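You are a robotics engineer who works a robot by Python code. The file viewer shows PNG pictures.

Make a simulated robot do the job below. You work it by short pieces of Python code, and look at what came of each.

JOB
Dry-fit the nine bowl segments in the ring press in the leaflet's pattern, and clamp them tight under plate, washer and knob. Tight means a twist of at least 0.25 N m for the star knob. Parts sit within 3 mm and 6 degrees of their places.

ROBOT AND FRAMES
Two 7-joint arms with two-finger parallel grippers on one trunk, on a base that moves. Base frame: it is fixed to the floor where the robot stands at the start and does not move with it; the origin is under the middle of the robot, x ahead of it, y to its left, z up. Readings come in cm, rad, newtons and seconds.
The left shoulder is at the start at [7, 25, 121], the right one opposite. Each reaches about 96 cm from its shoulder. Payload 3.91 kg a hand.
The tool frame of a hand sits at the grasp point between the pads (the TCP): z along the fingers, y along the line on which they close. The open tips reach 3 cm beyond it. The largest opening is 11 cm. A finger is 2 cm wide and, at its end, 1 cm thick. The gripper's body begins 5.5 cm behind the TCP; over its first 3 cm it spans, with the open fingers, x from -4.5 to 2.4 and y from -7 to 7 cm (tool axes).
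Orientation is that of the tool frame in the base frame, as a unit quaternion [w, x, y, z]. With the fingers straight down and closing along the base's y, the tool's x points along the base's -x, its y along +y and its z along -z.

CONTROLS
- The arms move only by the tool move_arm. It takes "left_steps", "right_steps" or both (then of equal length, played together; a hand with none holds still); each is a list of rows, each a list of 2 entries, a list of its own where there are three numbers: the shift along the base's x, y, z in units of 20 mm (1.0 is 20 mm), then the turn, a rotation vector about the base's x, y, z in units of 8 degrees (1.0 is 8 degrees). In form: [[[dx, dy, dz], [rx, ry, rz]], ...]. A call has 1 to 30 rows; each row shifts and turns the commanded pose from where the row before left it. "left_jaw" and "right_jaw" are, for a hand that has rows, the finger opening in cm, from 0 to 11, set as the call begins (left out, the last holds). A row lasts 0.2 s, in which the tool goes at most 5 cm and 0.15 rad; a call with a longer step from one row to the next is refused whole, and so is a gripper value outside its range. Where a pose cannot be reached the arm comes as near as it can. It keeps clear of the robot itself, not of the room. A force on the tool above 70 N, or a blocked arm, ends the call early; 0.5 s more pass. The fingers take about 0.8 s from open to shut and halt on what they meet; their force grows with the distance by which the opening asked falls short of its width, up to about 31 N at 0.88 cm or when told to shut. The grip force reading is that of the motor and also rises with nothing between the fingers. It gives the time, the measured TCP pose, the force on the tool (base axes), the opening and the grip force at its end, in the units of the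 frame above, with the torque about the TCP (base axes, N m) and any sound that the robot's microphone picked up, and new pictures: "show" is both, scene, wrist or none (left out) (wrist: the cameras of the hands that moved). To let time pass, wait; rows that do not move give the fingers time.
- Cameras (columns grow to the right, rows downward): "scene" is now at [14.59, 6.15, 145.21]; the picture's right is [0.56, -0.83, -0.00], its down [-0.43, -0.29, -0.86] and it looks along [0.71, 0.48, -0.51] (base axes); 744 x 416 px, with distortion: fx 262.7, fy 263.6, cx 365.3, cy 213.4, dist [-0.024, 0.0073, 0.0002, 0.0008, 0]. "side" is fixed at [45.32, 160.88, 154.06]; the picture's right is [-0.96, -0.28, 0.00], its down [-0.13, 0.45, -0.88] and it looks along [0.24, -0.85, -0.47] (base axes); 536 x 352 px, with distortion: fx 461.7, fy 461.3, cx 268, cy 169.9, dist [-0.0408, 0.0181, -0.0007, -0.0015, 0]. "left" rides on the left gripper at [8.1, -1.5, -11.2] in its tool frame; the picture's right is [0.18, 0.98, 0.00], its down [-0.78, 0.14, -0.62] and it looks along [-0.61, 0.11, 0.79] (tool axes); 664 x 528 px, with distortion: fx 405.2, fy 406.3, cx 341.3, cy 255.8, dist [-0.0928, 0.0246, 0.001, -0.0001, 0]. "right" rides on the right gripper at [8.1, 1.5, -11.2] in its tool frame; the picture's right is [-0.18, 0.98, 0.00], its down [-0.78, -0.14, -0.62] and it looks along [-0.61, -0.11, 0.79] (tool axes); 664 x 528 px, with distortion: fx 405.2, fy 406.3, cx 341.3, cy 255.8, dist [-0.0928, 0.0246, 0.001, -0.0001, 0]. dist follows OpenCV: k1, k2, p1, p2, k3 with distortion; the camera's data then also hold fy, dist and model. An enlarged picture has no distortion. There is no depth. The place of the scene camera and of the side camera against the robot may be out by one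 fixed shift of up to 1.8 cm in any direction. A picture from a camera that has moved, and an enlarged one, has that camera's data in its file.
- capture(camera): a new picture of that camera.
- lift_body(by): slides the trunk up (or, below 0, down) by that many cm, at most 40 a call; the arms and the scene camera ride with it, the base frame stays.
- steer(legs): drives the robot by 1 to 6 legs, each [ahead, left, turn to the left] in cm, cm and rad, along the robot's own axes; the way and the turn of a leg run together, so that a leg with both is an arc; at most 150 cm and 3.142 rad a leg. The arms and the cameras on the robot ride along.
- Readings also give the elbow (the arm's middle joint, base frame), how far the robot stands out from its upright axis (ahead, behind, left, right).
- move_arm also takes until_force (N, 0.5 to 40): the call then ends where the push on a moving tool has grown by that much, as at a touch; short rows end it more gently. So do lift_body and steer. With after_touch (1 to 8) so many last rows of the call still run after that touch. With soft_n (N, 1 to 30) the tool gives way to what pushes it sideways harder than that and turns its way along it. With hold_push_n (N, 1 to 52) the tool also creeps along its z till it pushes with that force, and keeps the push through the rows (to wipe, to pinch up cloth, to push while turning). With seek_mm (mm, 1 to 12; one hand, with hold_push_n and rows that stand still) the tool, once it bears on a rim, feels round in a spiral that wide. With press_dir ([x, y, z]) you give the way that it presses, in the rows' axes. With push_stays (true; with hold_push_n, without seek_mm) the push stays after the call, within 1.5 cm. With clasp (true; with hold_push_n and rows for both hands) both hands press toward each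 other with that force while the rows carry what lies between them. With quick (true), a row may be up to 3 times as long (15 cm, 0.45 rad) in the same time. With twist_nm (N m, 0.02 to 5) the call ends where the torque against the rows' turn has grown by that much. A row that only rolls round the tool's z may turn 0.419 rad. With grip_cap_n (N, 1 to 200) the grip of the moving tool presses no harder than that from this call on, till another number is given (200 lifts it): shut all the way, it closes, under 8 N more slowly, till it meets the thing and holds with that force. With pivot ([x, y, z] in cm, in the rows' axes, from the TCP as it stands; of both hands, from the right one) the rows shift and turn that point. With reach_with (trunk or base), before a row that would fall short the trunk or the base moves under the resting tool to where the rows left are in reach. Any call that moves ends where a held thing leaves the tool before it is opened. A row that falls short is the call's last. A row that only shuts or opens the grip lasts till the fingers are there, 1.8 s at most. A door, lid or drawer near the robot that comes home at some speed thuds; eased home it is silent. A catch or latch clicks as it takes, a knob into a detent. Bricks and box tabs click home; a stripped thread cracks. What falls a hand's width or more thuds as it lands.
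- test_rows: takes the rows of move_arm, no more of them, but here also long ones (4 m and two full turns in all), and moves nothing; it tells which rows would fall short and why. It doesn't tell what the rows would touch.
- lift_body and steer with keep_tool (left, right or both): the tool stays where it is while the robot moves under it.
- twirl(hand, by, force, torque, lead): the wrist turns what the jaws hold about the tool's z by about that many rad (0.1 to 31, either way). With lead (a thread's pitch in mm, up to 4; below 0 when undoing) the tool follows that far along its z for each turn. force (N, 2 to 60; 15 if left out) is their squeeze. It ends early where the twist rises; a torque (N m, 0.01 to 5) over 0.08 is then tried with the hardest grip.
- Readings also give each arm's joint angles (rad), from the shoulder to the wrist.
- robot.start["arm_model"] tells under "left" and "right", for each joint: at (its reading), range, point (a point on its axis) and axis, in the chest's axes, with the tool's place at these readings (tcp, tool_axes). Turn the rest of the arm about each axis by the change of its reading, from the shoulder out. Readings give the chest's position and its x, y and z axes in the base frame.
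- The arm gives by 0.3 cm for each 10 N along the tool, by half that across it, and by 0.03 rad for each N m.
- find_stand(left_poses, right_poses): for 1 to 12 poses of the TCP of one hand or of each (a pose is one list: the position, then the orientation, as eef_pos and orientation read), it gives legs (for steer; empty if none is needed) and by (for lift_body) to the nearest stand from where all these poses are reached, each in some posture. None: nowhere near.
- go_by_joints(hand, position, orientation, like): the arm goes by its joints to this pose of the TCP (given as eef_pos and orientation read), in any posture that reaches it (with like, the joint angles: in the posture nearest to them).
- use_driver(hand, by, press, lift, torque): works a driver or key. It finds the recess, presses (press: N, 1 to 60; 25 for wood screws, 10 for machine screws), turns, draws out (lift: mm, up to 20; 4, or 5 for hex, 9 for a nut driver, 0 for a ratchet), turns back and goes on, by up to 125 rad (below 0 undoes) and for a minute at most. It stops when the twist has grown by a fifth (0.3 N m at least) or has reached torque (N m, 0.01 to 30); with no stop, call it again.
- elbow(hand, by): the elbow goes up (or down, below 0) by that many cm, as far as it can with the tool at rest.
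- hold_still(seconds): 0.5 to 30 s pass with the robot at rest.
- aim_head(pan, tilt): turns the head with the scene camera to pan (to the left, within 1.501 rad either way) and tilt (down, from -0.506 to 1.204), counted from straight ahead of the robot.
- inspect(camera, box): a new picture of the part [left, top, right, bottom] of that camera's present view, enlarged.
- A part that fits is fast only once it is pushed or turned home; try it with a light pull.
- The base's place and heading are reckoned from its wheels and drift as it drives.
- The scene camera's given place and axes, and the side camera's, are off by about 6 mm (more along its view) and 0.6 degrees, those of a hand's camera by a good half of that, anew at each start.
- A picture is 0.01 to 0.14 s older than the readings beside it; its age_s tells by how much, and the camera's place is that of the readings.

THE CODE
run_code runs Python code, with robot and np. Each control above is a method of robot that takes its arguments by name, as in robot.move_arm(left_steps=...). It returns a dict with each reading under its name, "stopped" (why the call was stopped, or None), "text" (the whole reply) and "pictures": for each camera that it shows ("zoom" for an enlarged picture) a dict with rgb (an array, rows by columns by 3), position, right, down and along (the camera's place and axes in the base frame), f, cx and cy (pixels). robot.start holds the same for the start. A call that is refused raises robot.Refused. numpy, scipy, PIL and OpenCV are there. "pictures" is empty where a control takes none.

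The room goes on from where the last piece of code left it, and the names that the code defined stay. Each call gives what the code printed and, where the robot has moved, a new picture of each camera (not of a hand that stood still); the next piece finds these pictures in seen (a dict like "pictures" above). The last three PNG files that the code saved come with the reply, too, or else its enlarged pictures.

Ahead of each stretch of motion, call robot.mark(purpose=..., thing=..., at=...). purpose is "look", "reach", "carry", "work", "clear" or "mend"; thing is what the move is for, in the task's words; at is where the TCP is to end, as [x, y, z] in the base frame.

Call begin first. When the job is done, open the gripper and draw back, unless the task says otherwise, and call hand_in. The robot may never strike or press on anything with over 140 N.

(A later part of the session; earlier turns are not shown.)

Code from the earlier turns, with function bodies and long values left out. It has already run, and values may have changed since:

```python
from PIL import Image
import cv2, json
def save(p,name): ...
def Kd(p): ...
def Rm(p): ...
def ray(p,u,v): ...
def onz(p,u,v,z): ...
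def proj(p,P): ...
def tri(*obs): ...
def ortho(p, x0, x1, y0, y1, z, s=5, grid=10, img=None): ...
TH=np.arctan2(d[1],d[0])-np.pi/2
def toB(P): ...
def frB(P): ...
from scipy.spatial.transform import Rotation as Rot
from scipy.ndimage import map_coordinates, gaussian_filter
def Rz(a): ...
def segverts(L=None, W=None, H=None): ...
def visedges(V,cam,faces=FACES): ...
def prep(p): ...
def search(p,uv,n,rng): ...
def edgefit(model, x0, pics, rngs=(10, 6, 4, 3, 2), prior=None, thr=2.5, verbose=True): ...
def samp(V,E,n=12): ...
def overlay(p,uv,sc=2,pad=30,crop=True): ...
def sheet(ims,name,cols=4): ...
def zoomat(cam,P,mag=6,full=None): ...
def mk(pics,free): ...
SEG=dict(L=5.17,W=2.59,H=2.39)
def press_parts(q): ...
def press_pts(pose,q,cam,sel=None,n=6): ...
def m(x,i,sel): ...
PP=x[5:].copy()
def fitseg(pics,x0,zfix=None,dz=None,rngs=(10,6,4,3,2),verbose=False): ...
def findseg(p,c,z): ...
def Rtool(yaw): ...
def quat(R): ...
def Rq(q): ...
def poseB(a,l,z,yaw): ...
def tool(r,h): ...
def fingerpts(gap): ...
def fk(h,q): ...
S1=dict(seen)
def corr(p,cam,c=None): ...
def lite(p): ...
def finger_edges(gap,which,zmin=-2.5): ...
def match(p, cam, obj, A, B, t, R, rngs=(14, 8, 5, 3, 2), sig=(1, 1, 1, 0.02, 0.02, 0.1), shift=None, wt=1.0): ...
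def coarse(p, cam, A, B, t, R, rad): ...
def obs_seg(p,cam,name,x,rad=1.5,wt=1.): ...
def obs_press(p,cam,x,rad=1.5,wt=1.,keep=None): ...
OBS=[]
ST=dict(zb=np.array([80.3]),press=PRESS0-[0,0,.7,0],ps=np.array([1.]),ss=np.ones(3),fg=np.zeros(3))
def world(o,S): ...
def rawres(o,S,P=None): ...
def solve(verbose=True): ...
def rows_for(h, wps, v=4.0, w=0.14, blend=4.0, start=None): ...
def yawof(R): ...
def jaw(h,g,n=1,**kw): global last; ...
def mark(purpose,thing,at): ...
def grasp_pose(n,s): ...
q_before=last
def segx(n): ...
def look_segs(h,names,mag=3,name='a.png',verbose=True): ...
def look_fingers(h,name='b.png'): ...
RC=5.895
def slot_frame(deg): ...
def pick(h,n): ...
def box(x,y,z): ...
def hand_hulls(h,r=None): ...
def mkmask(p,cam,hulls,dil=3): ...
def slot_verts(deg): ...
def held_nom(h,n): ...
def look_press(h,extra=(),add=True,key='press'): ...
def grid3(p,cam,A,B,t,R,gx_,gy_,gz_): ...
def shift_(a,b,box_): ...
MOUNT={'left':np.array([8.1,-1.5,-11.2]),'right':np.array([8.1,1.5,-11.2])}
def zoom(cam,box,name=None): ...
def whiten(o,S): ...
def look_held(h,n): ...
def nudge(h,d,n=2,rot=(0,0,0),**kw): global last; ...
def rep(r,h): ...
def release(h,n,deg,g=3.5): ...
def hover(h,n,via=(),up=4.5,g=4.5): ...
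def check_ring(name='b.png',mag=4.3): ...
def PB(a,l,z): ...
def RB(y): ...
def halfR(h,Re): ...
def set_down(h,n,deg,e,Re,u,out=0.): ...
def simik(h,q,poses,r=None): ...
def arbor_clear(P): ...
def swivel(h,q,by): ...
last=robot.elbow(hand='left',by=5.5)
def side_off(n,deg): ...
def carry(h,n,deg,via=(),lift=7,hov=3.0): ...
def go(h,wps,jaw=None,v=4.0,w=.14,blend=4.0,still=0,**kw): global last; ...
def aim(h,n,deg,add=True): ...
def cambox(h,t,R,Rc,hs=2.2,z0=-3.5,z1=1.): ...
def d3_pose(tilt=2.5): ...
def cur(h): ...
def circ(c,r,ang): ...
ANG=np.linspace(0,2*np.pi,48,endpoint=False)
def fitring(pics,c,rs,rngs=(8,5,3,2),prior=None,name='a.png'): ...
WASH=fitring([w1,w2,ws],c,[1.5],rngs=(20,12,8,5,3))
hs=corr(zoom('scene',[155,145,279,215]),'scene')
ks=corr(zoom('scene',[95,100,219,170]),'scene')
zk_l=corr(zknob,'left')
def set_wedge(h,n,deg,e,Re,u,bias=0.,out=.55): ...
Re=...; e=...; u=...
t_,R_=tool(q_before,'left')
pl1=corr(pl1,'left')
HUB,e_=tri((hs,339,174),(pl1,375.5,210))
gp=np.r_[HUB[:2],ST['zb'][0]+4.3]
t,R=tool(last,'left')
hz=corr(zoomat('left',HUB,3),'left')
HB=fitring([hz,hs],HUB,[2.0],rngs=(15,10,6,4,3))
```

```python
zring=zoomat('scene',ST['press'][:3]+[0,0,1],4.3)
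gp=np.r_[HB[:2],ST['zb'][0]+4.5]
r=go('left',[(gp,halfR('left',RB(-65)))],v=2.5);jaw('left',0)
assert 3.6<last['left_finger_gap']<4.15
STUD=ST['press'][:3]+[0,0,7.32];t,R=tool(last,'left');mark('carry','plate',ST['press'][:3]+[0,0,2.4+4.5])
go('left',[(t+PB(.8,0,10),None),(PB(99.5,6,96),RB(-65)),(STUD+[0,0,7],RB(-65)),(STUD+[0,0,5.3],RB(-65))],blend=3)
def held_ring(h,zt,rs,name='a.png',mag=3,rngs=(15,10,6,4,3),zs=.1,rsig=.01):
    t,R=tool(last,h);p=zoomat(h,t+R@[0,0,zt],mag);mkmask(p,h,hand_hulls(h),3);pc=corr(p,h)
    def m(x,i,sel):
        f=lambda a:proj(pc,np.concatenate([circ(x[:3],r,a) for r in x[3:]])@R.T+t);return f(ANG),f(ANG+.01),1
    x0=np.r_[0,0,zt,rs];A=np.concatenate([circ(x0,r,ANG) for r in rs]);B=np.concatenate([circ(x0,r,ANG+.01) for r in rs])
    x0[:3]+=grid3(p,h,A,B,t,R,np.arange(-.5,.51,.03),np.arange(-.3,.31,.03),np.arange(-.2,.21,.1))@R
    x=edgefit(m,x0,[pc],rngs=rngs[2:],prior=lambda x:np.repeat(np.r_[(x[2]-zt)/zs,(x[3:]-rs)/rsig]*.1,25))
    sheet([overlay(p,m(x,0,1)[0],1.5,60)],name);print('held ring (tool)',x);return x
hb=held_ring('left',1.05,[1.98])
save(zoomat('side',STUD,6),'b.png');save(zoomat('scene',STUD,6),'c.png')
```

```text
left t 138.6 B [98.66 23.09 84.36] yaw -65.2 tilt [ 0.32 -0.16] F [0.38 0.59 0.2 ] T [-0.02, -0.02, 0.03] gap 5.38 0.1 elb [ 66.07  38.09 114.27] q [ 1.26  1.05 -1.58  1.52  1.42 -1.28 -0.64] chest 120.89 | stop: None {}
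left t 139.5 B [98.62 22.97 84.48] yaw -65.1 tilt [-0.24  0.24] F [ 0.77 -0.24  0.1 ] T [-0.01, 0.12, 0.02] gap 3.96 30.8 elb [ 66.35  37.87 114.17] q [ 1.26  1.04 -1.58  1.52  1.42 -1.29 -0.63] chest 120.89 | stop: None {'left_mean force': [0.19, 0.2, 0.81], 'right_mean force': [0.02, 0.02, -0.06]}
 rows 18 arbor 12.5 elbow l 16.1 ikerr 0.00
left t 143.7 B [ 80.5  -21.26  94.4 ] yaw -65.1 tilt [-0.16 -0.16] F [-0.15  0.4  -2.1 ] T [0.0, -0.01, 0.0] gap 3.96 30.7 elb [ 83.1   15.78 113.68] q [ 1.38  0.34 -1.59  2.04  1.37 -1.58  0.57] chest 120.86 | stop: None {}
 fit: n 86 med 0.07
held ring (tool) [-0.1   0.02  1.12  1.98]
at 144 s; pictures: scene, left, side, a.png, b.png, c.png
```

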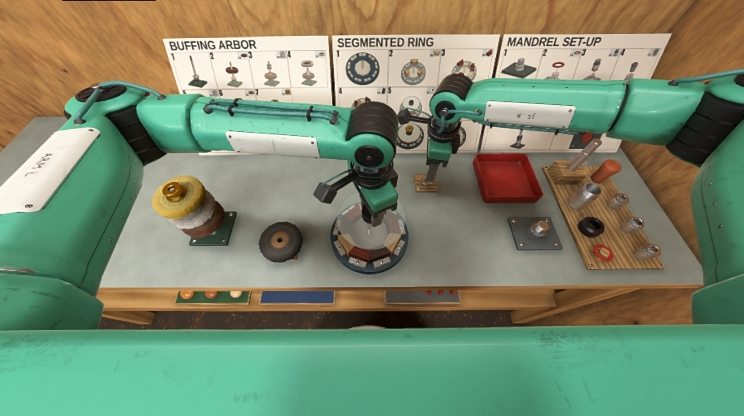

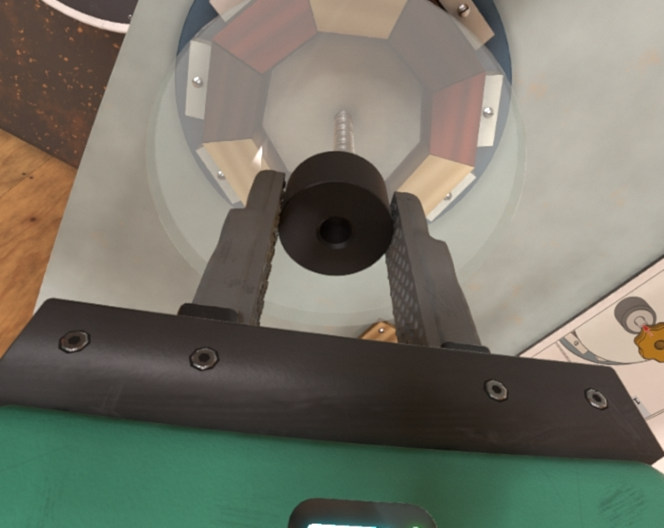

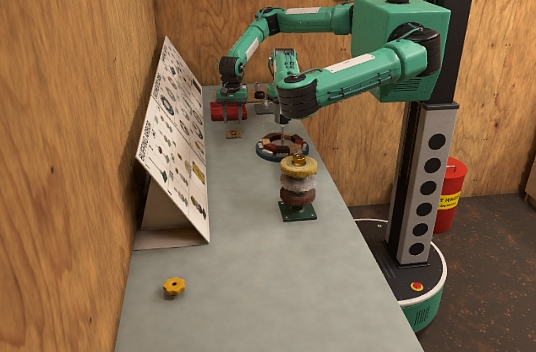

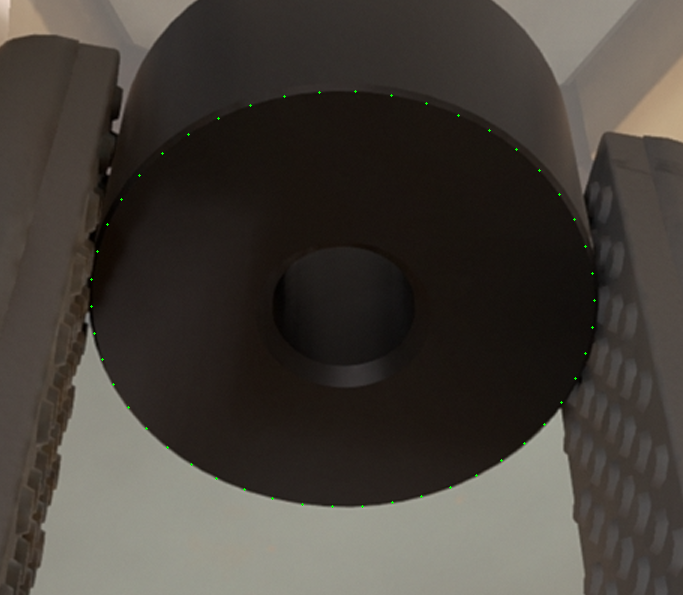

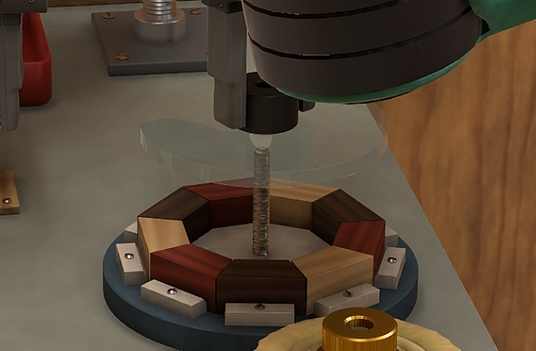

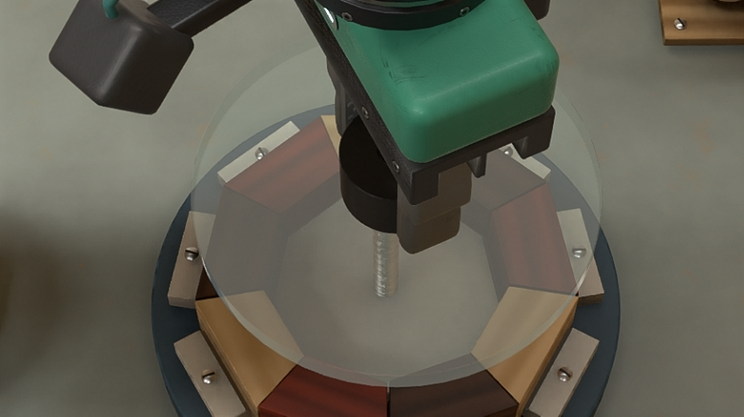

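```python
def ring_top_edges():
    A=[];B=[]
    for d in range(0,360,40):
        V=(segverts()*[1,1,2.38/SEG['H']]+[RC*ST['ps'][0],0,0])@Rz(np.radians(d)).T;a,b=samp(V,[(4,5),(6,7)],8);A.append(a);B.append(b)
    return np.concatenate(A),np.concatenate(B)
def cyl(c,r,z0,z1): return np.r_[circ([c[0],c[1],z0],r,ANG),circ([c[0],c[1],z1],r,ANG)]
def look_ring(cam,occ=(),x=None,name='a.png',stud=True,rad=0,p=None):
    x=ST['press'] if x is None else x;R=Rz(x[3]);t=np.array(x[:3]);s=ST['ps'][0]
    if p is None: p=zoomat(cam,t+[0,0,2],1.45 if cam in MOUNT else 4.3)
    pc=corr(p,cam);A,B,_=press_pts([0,0,0,0],PP,(pc['position']-t)@R,n=5);A=A*s;B=B*s
    segs=[((segverts()+[RC*s,0,0])@Rz(np.radians(d)).T)@R.T+t for d in range(0,360,40)]
    mkmask(p,cam,segs,2);uv=proj(pc,A@R.T+t);k=map_coordinates(p['mask'].astype(float),[uv[:,1],uv[:,0]],order=0)>0;k[-28:]=stud
    a,b=ring_top_edges();A=np.r_[A[k],a];B=np.r_[B[k],b]
    mkmask(p,cam,(hand_hulls(cam) if cam in MOUNT else [])+list(occ),3)
    uv=proj(pc,A@R.T+t);k=map_coordinates(p['mask'].astype(float),[uv[:,1],uv[:,0]],order=0)>0;A=A[k];B=B[k]
    o=match(p,cam,'ring',A,B,t,R,rngs=(10,6,4,3,2),sig=(.5,.5,.15,.001,.001,.02),shift=coarse(p,cam,A,B,t,R,rad) if rad else None)
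    top=t+o['x'][:3]+R@Rot.from_rotvec(o['x'][3:]).apply([0,0,7.32]);sheet([o['im']],name)
    print('ring',cam,o['frac'].round(2),len(o['A']),toB(o['x'][:3]),np.degrees(o['x'][3:]),'stud top',toB(top));return top,o
t,R=tool(last,'left');top,o=look_ring('left',[cyl(hb,2.05,1,3.6)@R.T+t])
bore=t+R@[hb[0],hb[1],4.55];print('delta',toB(top-bore))
```

```text
ring left 0.78 197 [ 0.18 -0.08  0.06] [-0.66 -0.04 -0.09] stud top [ 80.7  -20.91  89.1 ]
delta [ 0.16  0.44 -0.75]
at 144 s; pictures: a.png
```

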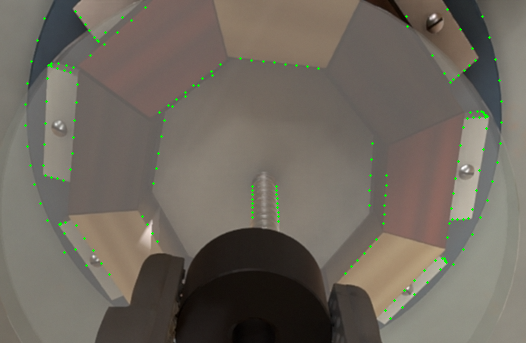

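```python
d=frB([.15,.38,0]);Rh=halfR('left',RB(-65.1))
go('left',[(t+d-[0,0,.15],Rh),(t+d-[0,0,.75+4.95+.25],Rh)],v=.5,blend=.1,until_force=5)
save(zoomat('side',STUD,6),'b.png');save(zoomat('scene',STUD,6),'c.png')
```

```text
left t 145.2 B [ 80.57 -20.79  93.46] yaw -64.6 tilt [ 0.41 -0.24] F [-0.5  -1.09 -2.8 ] T [-0.07, 0.0, 0.0] gap 3.96 30.9 elb [ 82.74  16.35 113.65] q [ 1.38  0.35 -1.61  2.04  1.35 -1.55  0.57] chest 120.9 | stop: stopped in row 5 (left hand): the force on the tool changed by as much as was asked; the commanded pose now lies on the row's line, as far along as the tool got {}
at 145 s; pictures: scene, left, side, b.png, c.png
```

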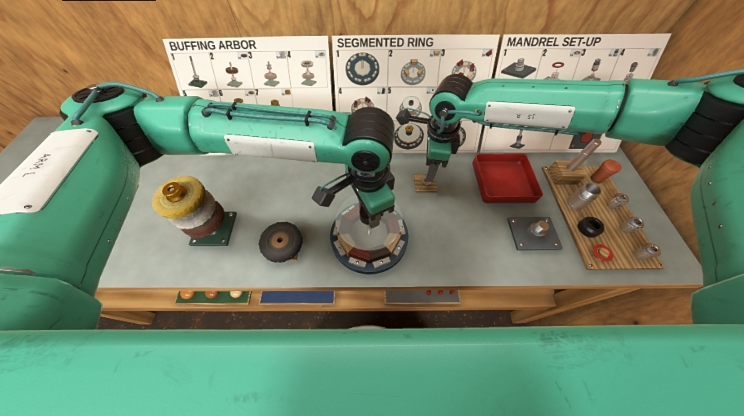

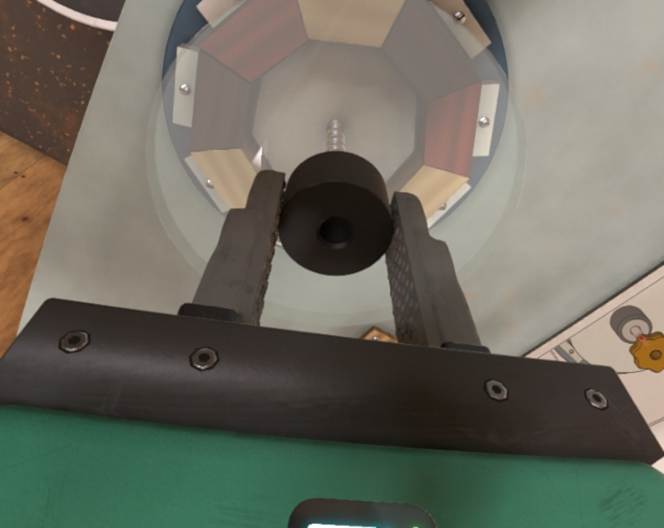

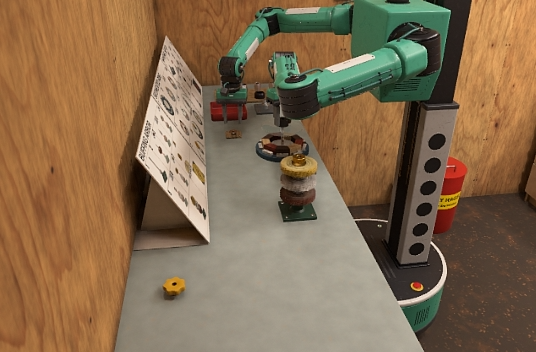

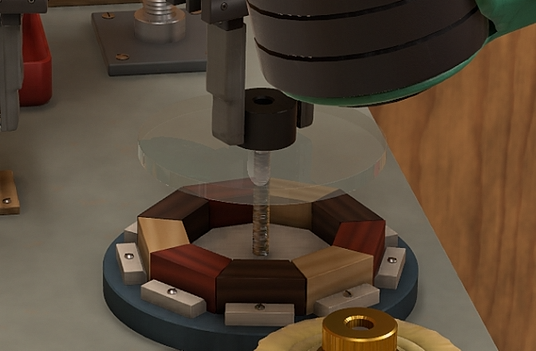

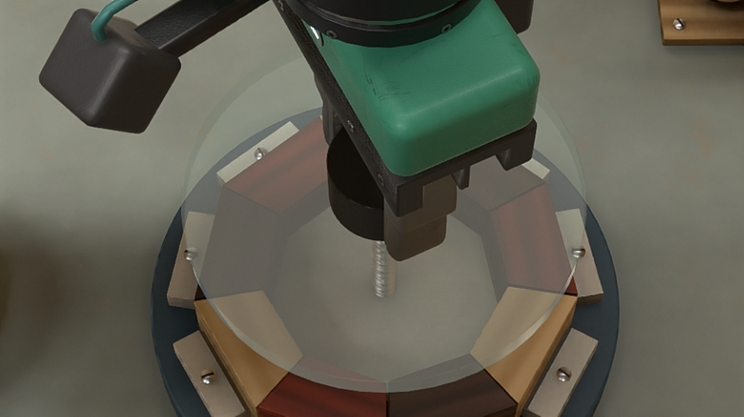

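```python
hb=held_ring('left',1.05,[1.98],name='b.png')
t,R=tool(last,'left');top,o=look_ring('left',[cyl(hb,2.05,1,3.6)@R.T+t])
bore=t+R@[hb[0],hb[1],4.55];print('delta',toB(top-bore))
p=zoomat('side',STUD,6);Image.fromarray(cv2.resize(p['rgb'][80:210,200:330],None,fx=6,fy=6,interpolation=cv2.INTER_CUBIC)).save('c.png')
```

```text
fit: n 85 med 0.09
held ring (tool) [-0.09 -0.02  1.14  1.97]
ring left 0.77 186 [ 0.04 -0.06 -0.03] [-0.41 -0.21  0.02] stud top [ 80.53 -20.92  89.  ]
delta [-0.08 -0.02  0.09]
at 145 s; pictures: b.png, a.png, c.png
```

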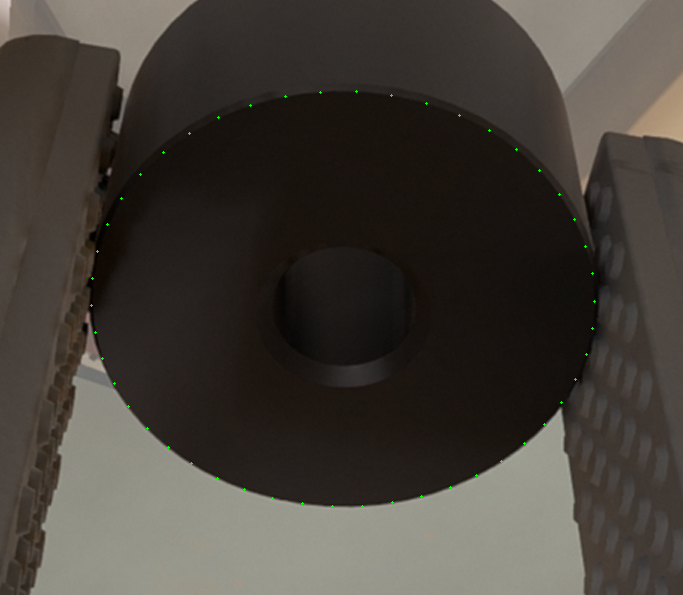

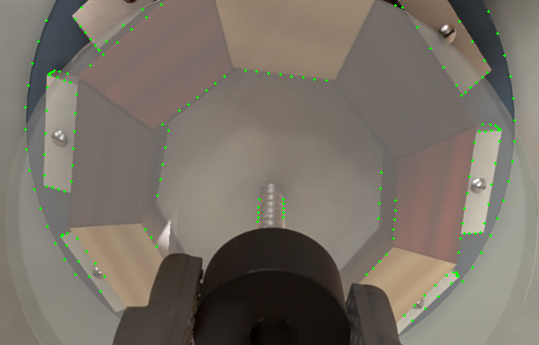

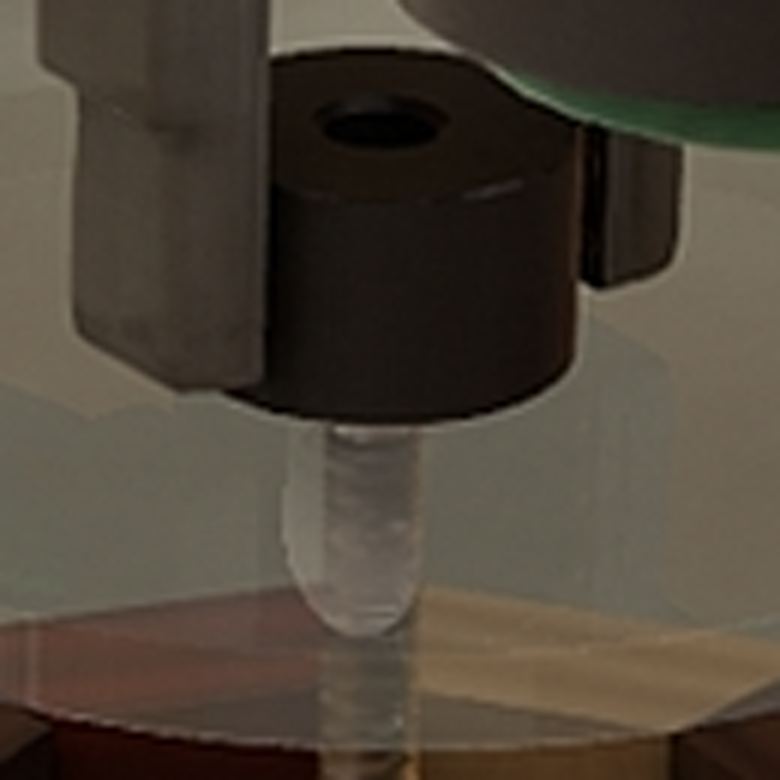

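```python
d=frB([-.14,-.05,0]);Rh=halfR('left',RB(-64.6))
go('left',[(t+d-[0,0,.1],Rh),(t+d-[0,0,4.85+.35],Rh)],v=.5,blend=.05,until_force=10)
save(zoomat('side',STUD,6),'b.png');save(zoomat('scene',STUD,6),'c.png')
```

```text
left t 148.1 B [ 80.45 -20.82  88.66] yaw -64.6 tilt [0.08 0.08] F [ 3.71 -1.26  6.3 ] T [0.0, 0.06, -0.05] gap 3.96 30.4 elb [ 82.46  16.18 110.71] q [ 1.31  0.34 -1.67  2.    1.26 -1.5   0.55] chest 121.0 | stop: None {}
at 148 s; pictures: scene, left, side, b.png, c.png
```

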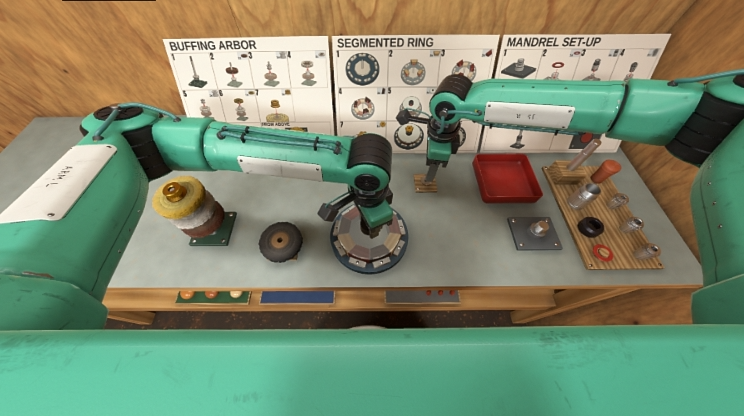

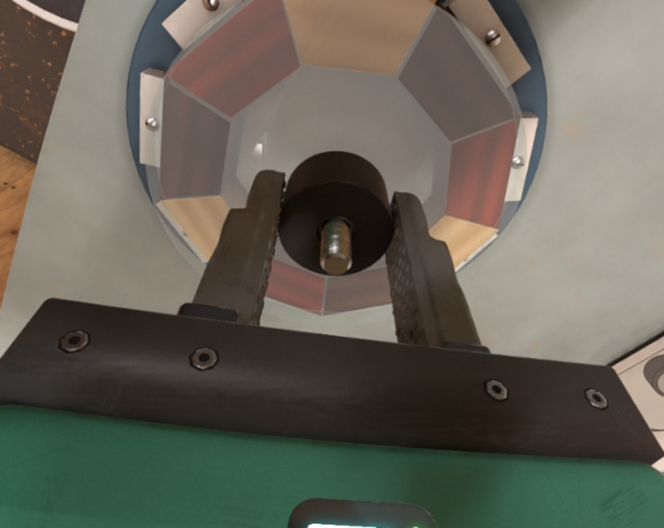

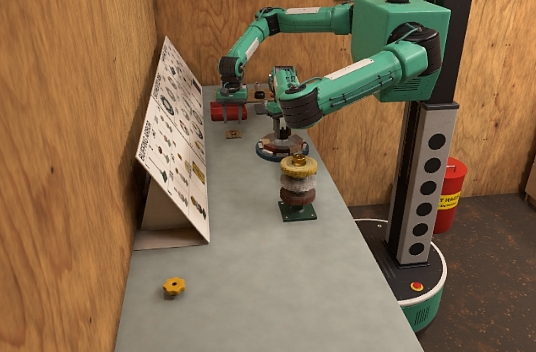

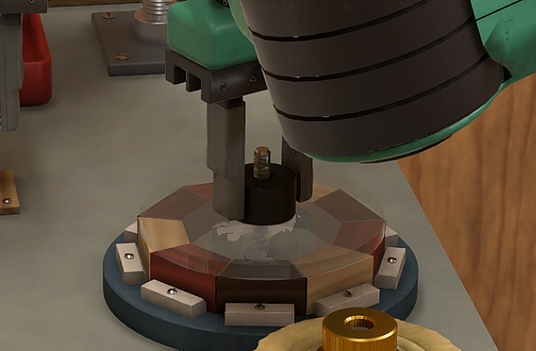

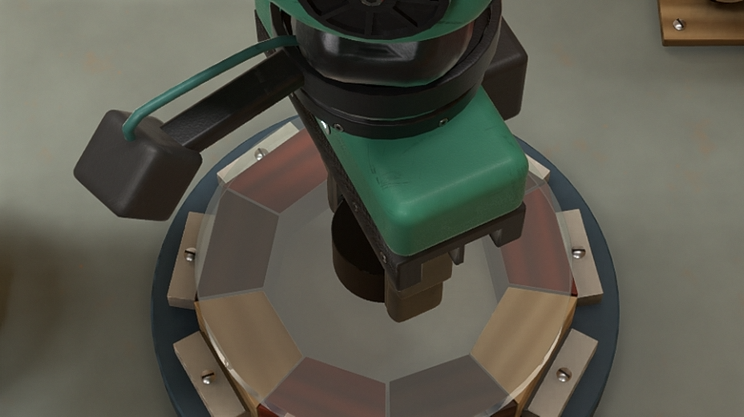

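```python
pt=corr(zoom('left',[282,200,392,288],'b.png'),'left')
t,R=tool(last,'left');print('px per cm along stud',proj(pt,t+R@[.47,0,0])-proj(pt,t+R@[.47,0,1]))
KN,e_=tri((zk_l,398.5,329),(ks,359,191));print(toB(KN),e_)
A7=np.linspace(0,2*np.pi,112,endpoint=False)
def star(x,a):
    r=x[4]+x[5]*np.cos(7*(a-x[3]))+x[6]*np.cos(14*(a-x[3]));return np.c_[x[0]+r*np.cos(a),x[1]+r*np.sin(a),np.full(len(a),x[2])]
P=np.array([onz(zk_l,u_,v_-524,KN[2]) for u_,v_ in [(607,795),(535,903),(350,968),(215,945),(205,850),(345,743),(535,722)]])-KN
an=np.arctan2(P[:,1],P[:,0]);ph=np.angle(np.exp(7j*an).sum())/7;print(np.linalg.norm(P,axis=1),np.degrees(an-TH))
pics=[zk_l,ks]
def m(x,i,sel): return proj(pics[i],np.r_[star(x,A7),circ(x,x[7],ANG)]),proj(pics[i],np.r_[star(x,A7+.005),circ(x,x[7],ANG+.01)]),1
KX=edgefit(m,np.r_[KN,ph,2.2,.2,0,.52],pics,rngs=(15,10,6,4,3));print(toB(KX[:3]),np.degrees(KX[3]-TH),KX[4:])
sheet([overlay(p,m(KX,i,1)[0],1.5,60) for i,p in enumerate(pics)],'a.png')
```

```text
px per cm along stud [[ -0.24 102.92]]
[116.98  47.15  82.44] [0.03, 0.03]
[2.31 2.31 2.26 2.43 2.5  2.53 2.42] [  58.43    6.53  -52.29 -103.29 -152.13 -202.35  106.84]
 fit: n 320 med 0.87
[116.9   47.16  82.41] -47.44740718851169 [2.18 0.19 0.   0.52]
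at 148 s; pictures: b.png, a.png
```

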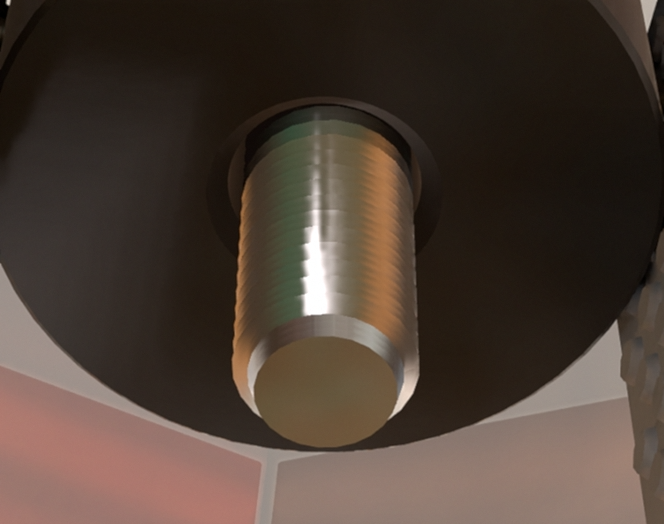

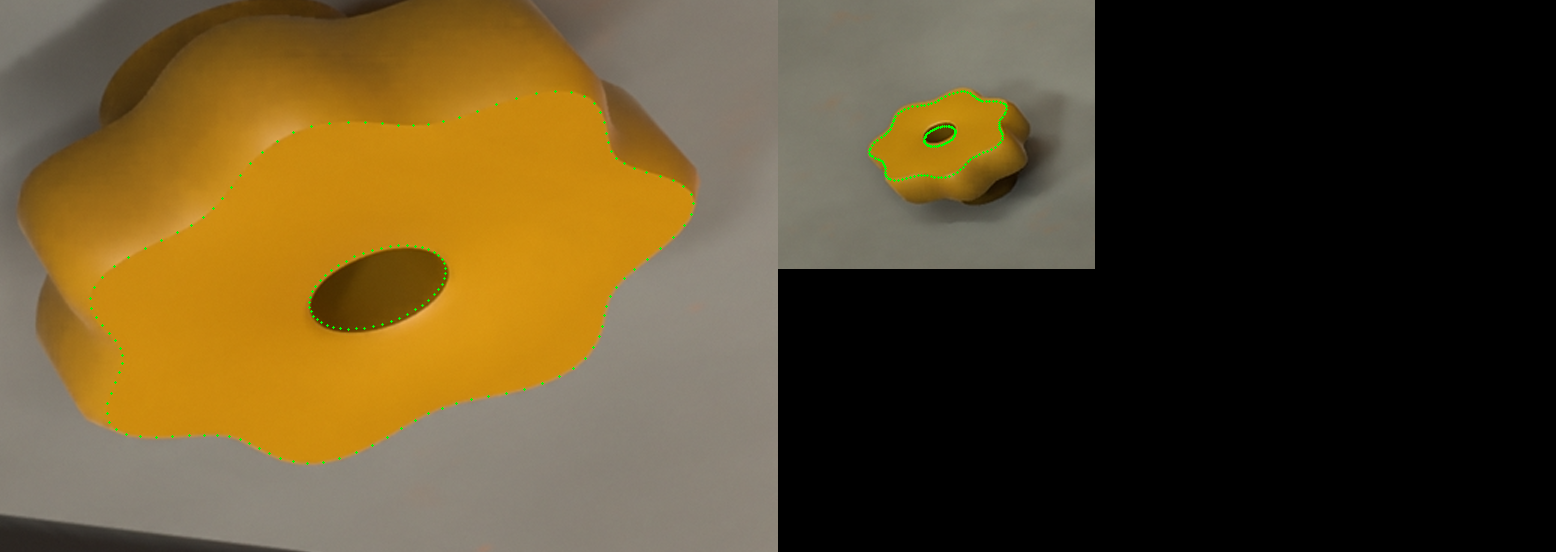

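```python
t,R=tool(last,'left');mark('clear','plate',t+[0,0,7]);jaw('left',5.2)
mark('reach','star knob',np.r_[KX[:2],84.0])
go('left',[(t+[0,0,8],None),(PB(94,-2,98),RB(-35)),(PB(99,20,98),RB(0)),(PB(100.5,47.8,95),RB(44.7))],jaw=6.2,blend=3)
wz=corr(zoomat('right',WASH[:3],4),'right');W2=fitring([wz],WASH[:3],[1.56],rngs=(20,12,8,5,3),prior=lambda x:np.repeat([(x[2]-WASH[2])/.1*.1,(x[3]-1.56)/.01*.1],25),name='b.png');print(toB(W2[:3]),W2[3:])
gw=np.r_[W2[:2],(W2[2]+WASH[2])/2+3-.5];mark('reach','washer',gw)
go('right',[(gw,halfR('right',RB(-100)))],v=2.5)
save(zoomat('side',WASH[:3],6),'c.png');wr=held_ring('right',2.5,[1.56])
```

```text
left t 150.2 B [ 80.46 -20.68  88.49] yaw -64.6 tilt [-0.16  0.16] F [-0.06  0.36  0.1 ] T [0.01, 0.01, 0.01] gap 5.26 0.1 elb [ 82.09  16.09 110.89] q [ 1.31  0.35 -1.67  2.    1.26 -1.5   0.55] chest 120.98 | stop: None {'left_mean force': [0.31, -0.26, -0.02], 'right_mean force': [0.08, 0.05, 0.14]}
 rows 23 arbor 13.6 elbow l 16.2 ikerr 0.00
left t 155.4 B [100.58  48.03  94.81] yaw 44.3 tilt [-0.17  0.32] F [ 0.27 -0.13  0.1 ] T [-0.02, 0.04, 0.02] gap 6.28 0.0 elb [ 64.33  39.73 117.43] q [ 1.39  1.12 -1.47  0.96  1.53 -1.48  0.61] chest 120.84 | stop: None {}
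 fit: n 98 med 0.06
[ 96.83 -37.04  81.65] [1.57]
right t 156.6 B [ 96.92 -36.98  83.95] yaw -99.9 tilt [-0.46 -0.11] F [ 0.49  0.11 -0.2 ] T [0.02, -0.03, -0.04] gap 4.43 0.1 elb [ 78.32 -67.21 114.93] q [ 1.41  0.62 -1.8   1.65 -1.74  1.26 -0.33] chest 120.84 | stop: None {}
 fit: n 98 med 0.1
held ring (tool) [-0.08  0.03  2.4   1.57]
at 157 s; pictures: scene, right, left, side, b.png, c.png, a.png
```

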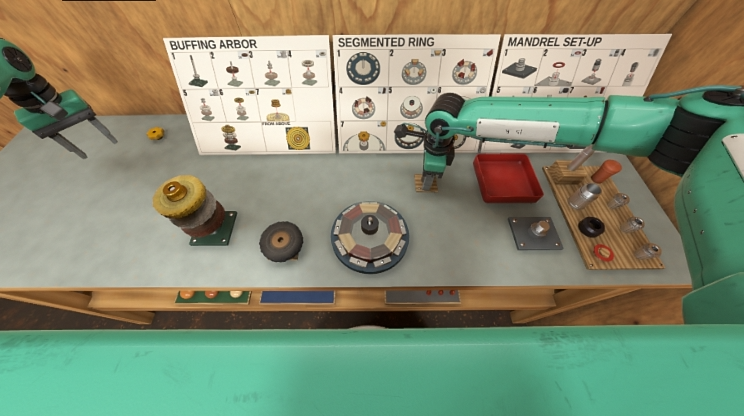

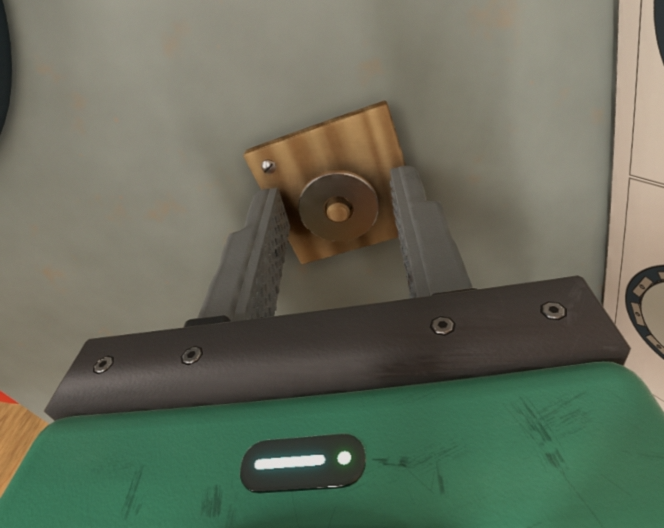

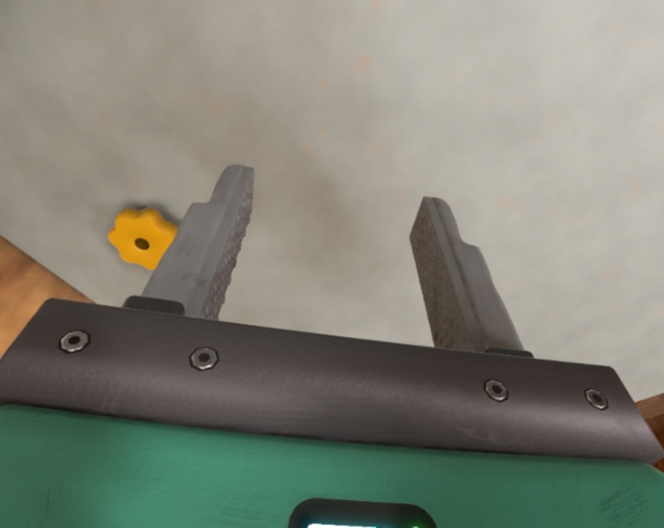

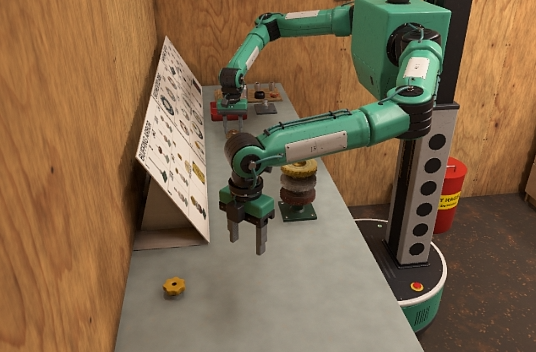

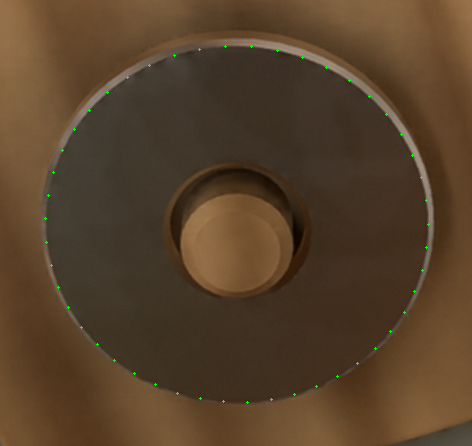

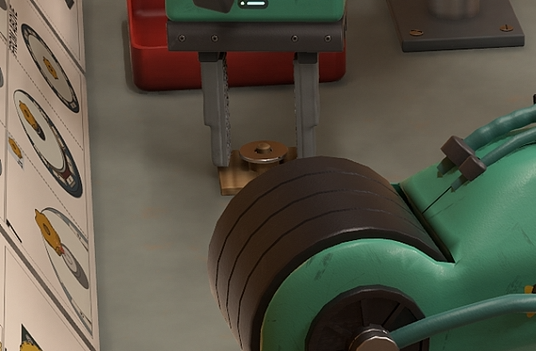

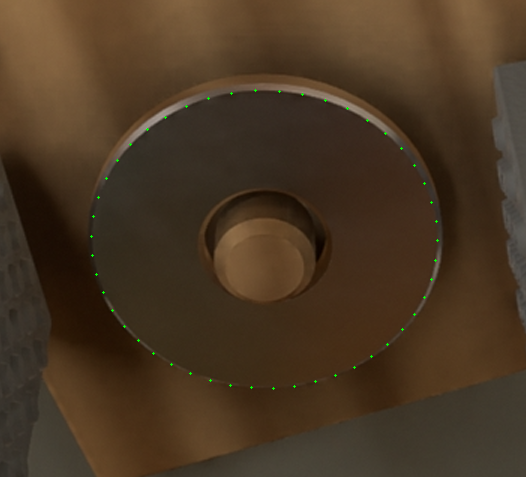

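```python
jaw('right',0,grip_cap_n=18);assert 2.9<last['right_finger_gap']<3.35
t,R=tool(last,'right');mark('carry','washer',STUD+[0,0,-1.45+3])
go('right',[(t+[0,0,5],None),(PB(89,-29,94),None),(STUD+[0,0,5],RB(-100)),(STUD+[0,0,3.3],RB(-100))],blend=2.5)
wr=held_ring('right',2.42,[1.57],name='b.png');t,R=tool(last,'right')
top,o=look_ring('right',[cyl(wr,1.65,2.3,2.8)@R.T+t,cyl(STUD,2.1,85.1,87.6)],stud=False)
print('delta',toB(top-(t+R@[wr[0],wr[1],wr[2]+.25])));pw=zoomat('right',STUD,4);save(pw,'c.png')
```

```text
right t 157.6 B [ 97.04 -36.84  84.04] yaw -99.8 tilt [-0.15 -0.21] F [-0.55  0.25 -0.1 ] T [-0.03, 0.0, 0.02] gap 3.11 15.7 elb [ 78.32 -67.21 114.93] q [ 1.41  0.62 -1.8   1.65 -1.74  1.26 -0.32] chest 120.84 | stop: None {'left_mean force': [-0.08, 0.0, -0.05], 'right_mean force': [-0.03, -0.12, 0.07]}
 rows 10 arbor 37.7 elbow l -67.2 ikerr 0.00
right t 160.2 B [ 80.3  -21.06  92.51] yaw -99.9 tilt [-0.16  0.3 ] F [ 0.14 -0.17 -1.6 ] T [0.01, 0.02, 0.01] gap 3.11 15.6 elb [ 82.85 -58.03 117.58] q [ 1.49  0.36 -1.76  2.05 -1.75  1.41  0.31] chest 121.24 | stop: None {}
 fit: n 83 med 0.33
held ring (tool) [0.12 0.03 2.09 1.6 ]
ring right 0.9 222 [-0.08  0.1   0.15] [-0.04 -0.02  0.03] stud top [ 80.44 -20.81  89.18]
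delta [ 0.09  0.12 -0.99]
at 160 s; pictures: scene, right, side, b.png, a.png, c.png
```

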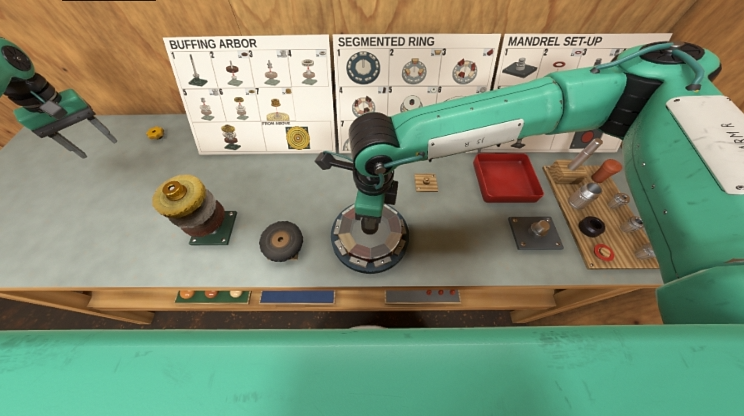

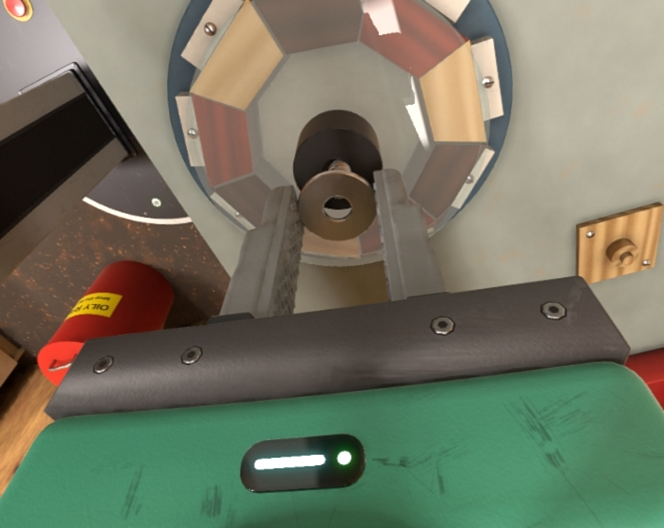

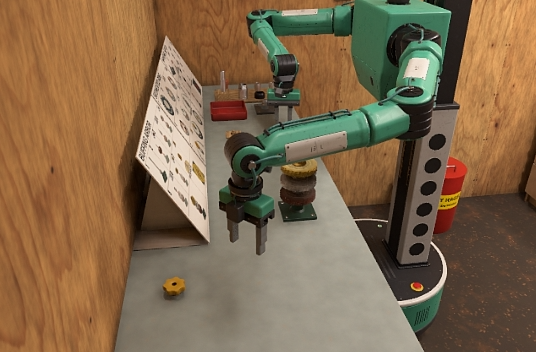

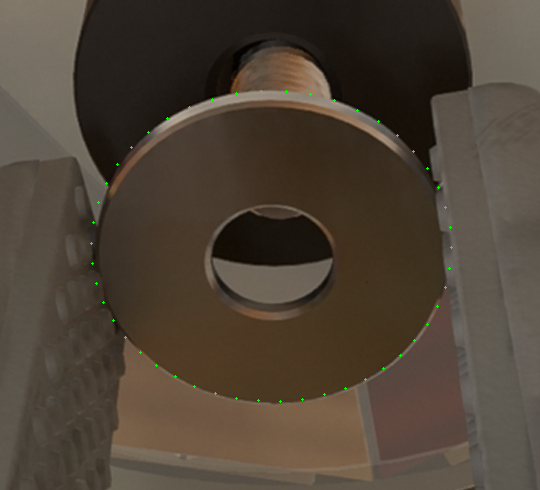

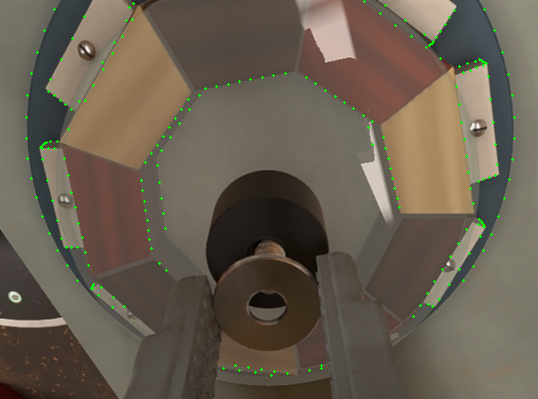

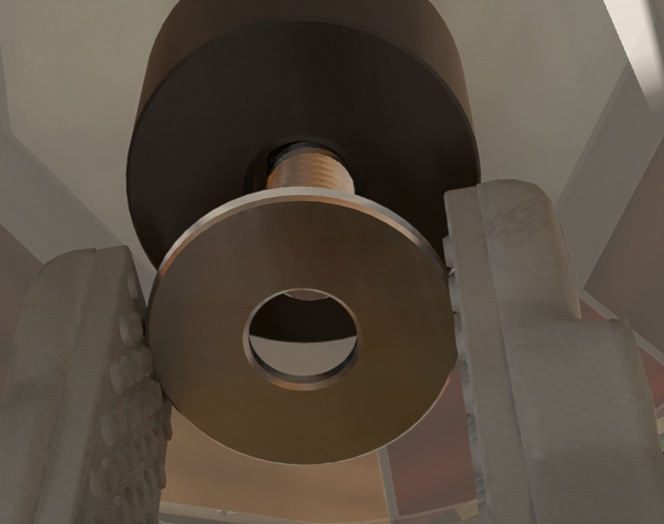

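```python
o_,w_=ray(corr(pw,'right'),303,338);o_=(o_-t)@R;w_=w_@R;hc=o_+w_*(2.4-o_[2])/w_[2];print(hc)
d=top-(t+R@(hc+[0,0,.25]));print(toB(d));Rh=halfR('right',RB(-99.9))
go('right',[(t+d+[0,0,.4],Rh),(t+d-[0,0,1.1+.15],Rh)],v=.4,blend=.05,until_force=5)
save(zoomat('side',STUD,6),'b.png');save(zoomat('right',STUD,4),'c.png')
```

```text
[-0.13  0.    2.4 ]
[ 0.17  0.36 -0.68]
right t 162.4 B [ 80.57 -20.81  90.59] yaw -99.9 tilt [-0.06  0.36] F [-0.16 -0.59  0.  ] T [-0.02, -0.01, -0.01] gap 3.11 15.7 elb [ 82.75 -57.66 116.25] q [ 1.46  0.35 -1.78  2.03 -1.78  1.4   0.3 ] chest 121.26 | stop: stopped in row 7 (right hand): the force on the tool changed by as much as was asked; the commanded pose now lies on the row's line, as far along as the tool got {}
at 162 s; pictures: scene, right, side, b.png, c.png
```

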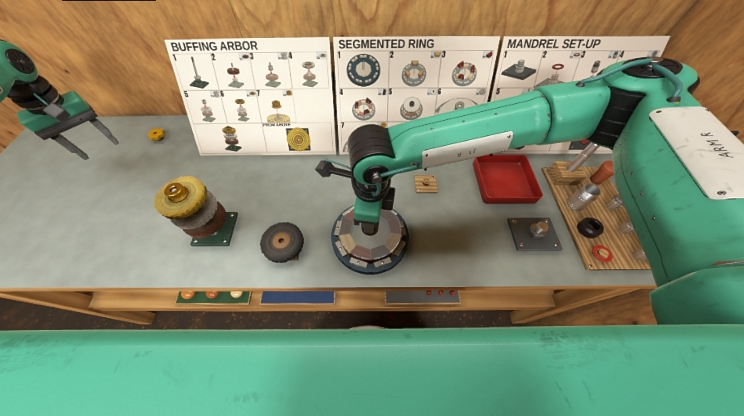

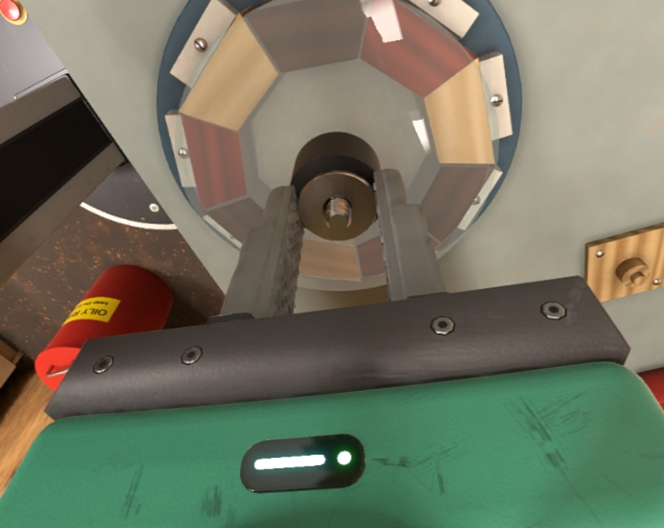

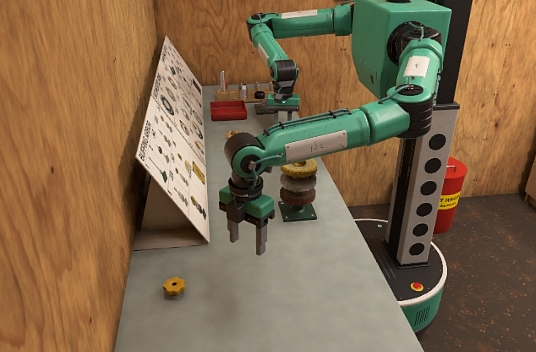

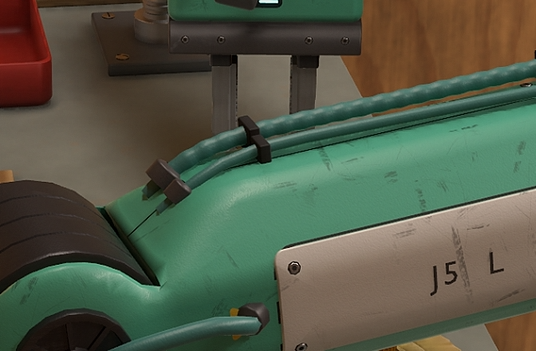

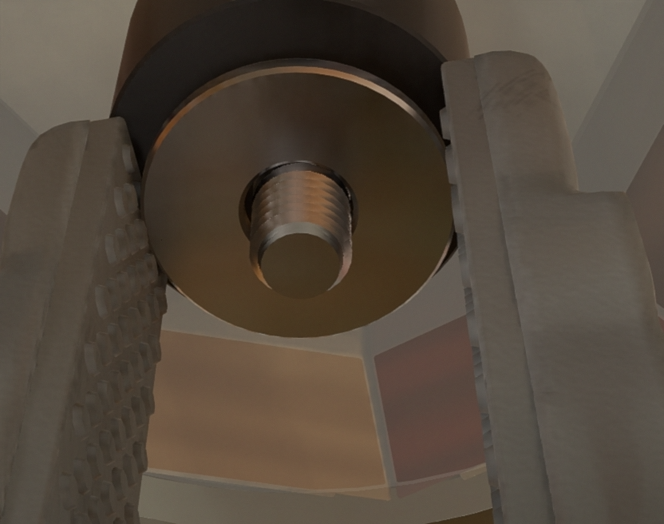

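```python
t,R=tool(last,'right');mark('clear','washer',PB(76,-55,103));jaw('right',4.4)
go('right',[(t+[0,0,6],None),(PB(76,-55,103),RB(-90))],blend=3)
p=zoomat('scene',STUD-[0,0,3],6);save(p,'a.png')
x_,y_,hd=last['robot x, y, heading'];g=frB([38.6,-2,0]);th=TH-np.radians(15)-hd
d=Rz(-th/2-hd)@(g-[x_,y_,0])/np.sinc(th/2/np.pi);endL=g+Rz(th)@(tool(last,'left')[0]-[x_,y_,0]);print(d,th,toB(endL))
```

```text
right t 162.9 B [ 80.56 -20.82  90.61] yaw -99.9 tilt [-0.11  0.2 ] F [-0.26 -0.32  0.4 ] T [-0.02, 0.04, 0.01] gap 4.39 0.1 elb [ 82.75 -57.66 116.25] q [ 1.46  0.35 -1.78  2.03 -1.78  1.4   0.3 ] chest 121.27 | stop: None {'left_mean force': [0.36, -0.13, 0.05], 'right_mean force': [0.13, 0.13, 0.34]}
 rows 12 arbor 37.6 elbow l -84.3 ikerr 0.00
right t 166.1 B [ 75.97 -55.1  102.9 ] yaw -90.1 tilt [0.1  0.06] F [ 0.36 -0.17  0.1 ] T [0.02, 0.0, 0.02] gap 4.39 0.2 elb [ 52.87 -84.67 121.89] q [ 1.68  1.42 -1.67  2.39 -1.55  1.56 -0.6 ] chest 121.22 | stop: None {}
[-2.   18.56  0.  ] -0.2558691813401074 [116.5   48.56  94.73]
at 166 s; pictures: scene, right, side, a.png
```

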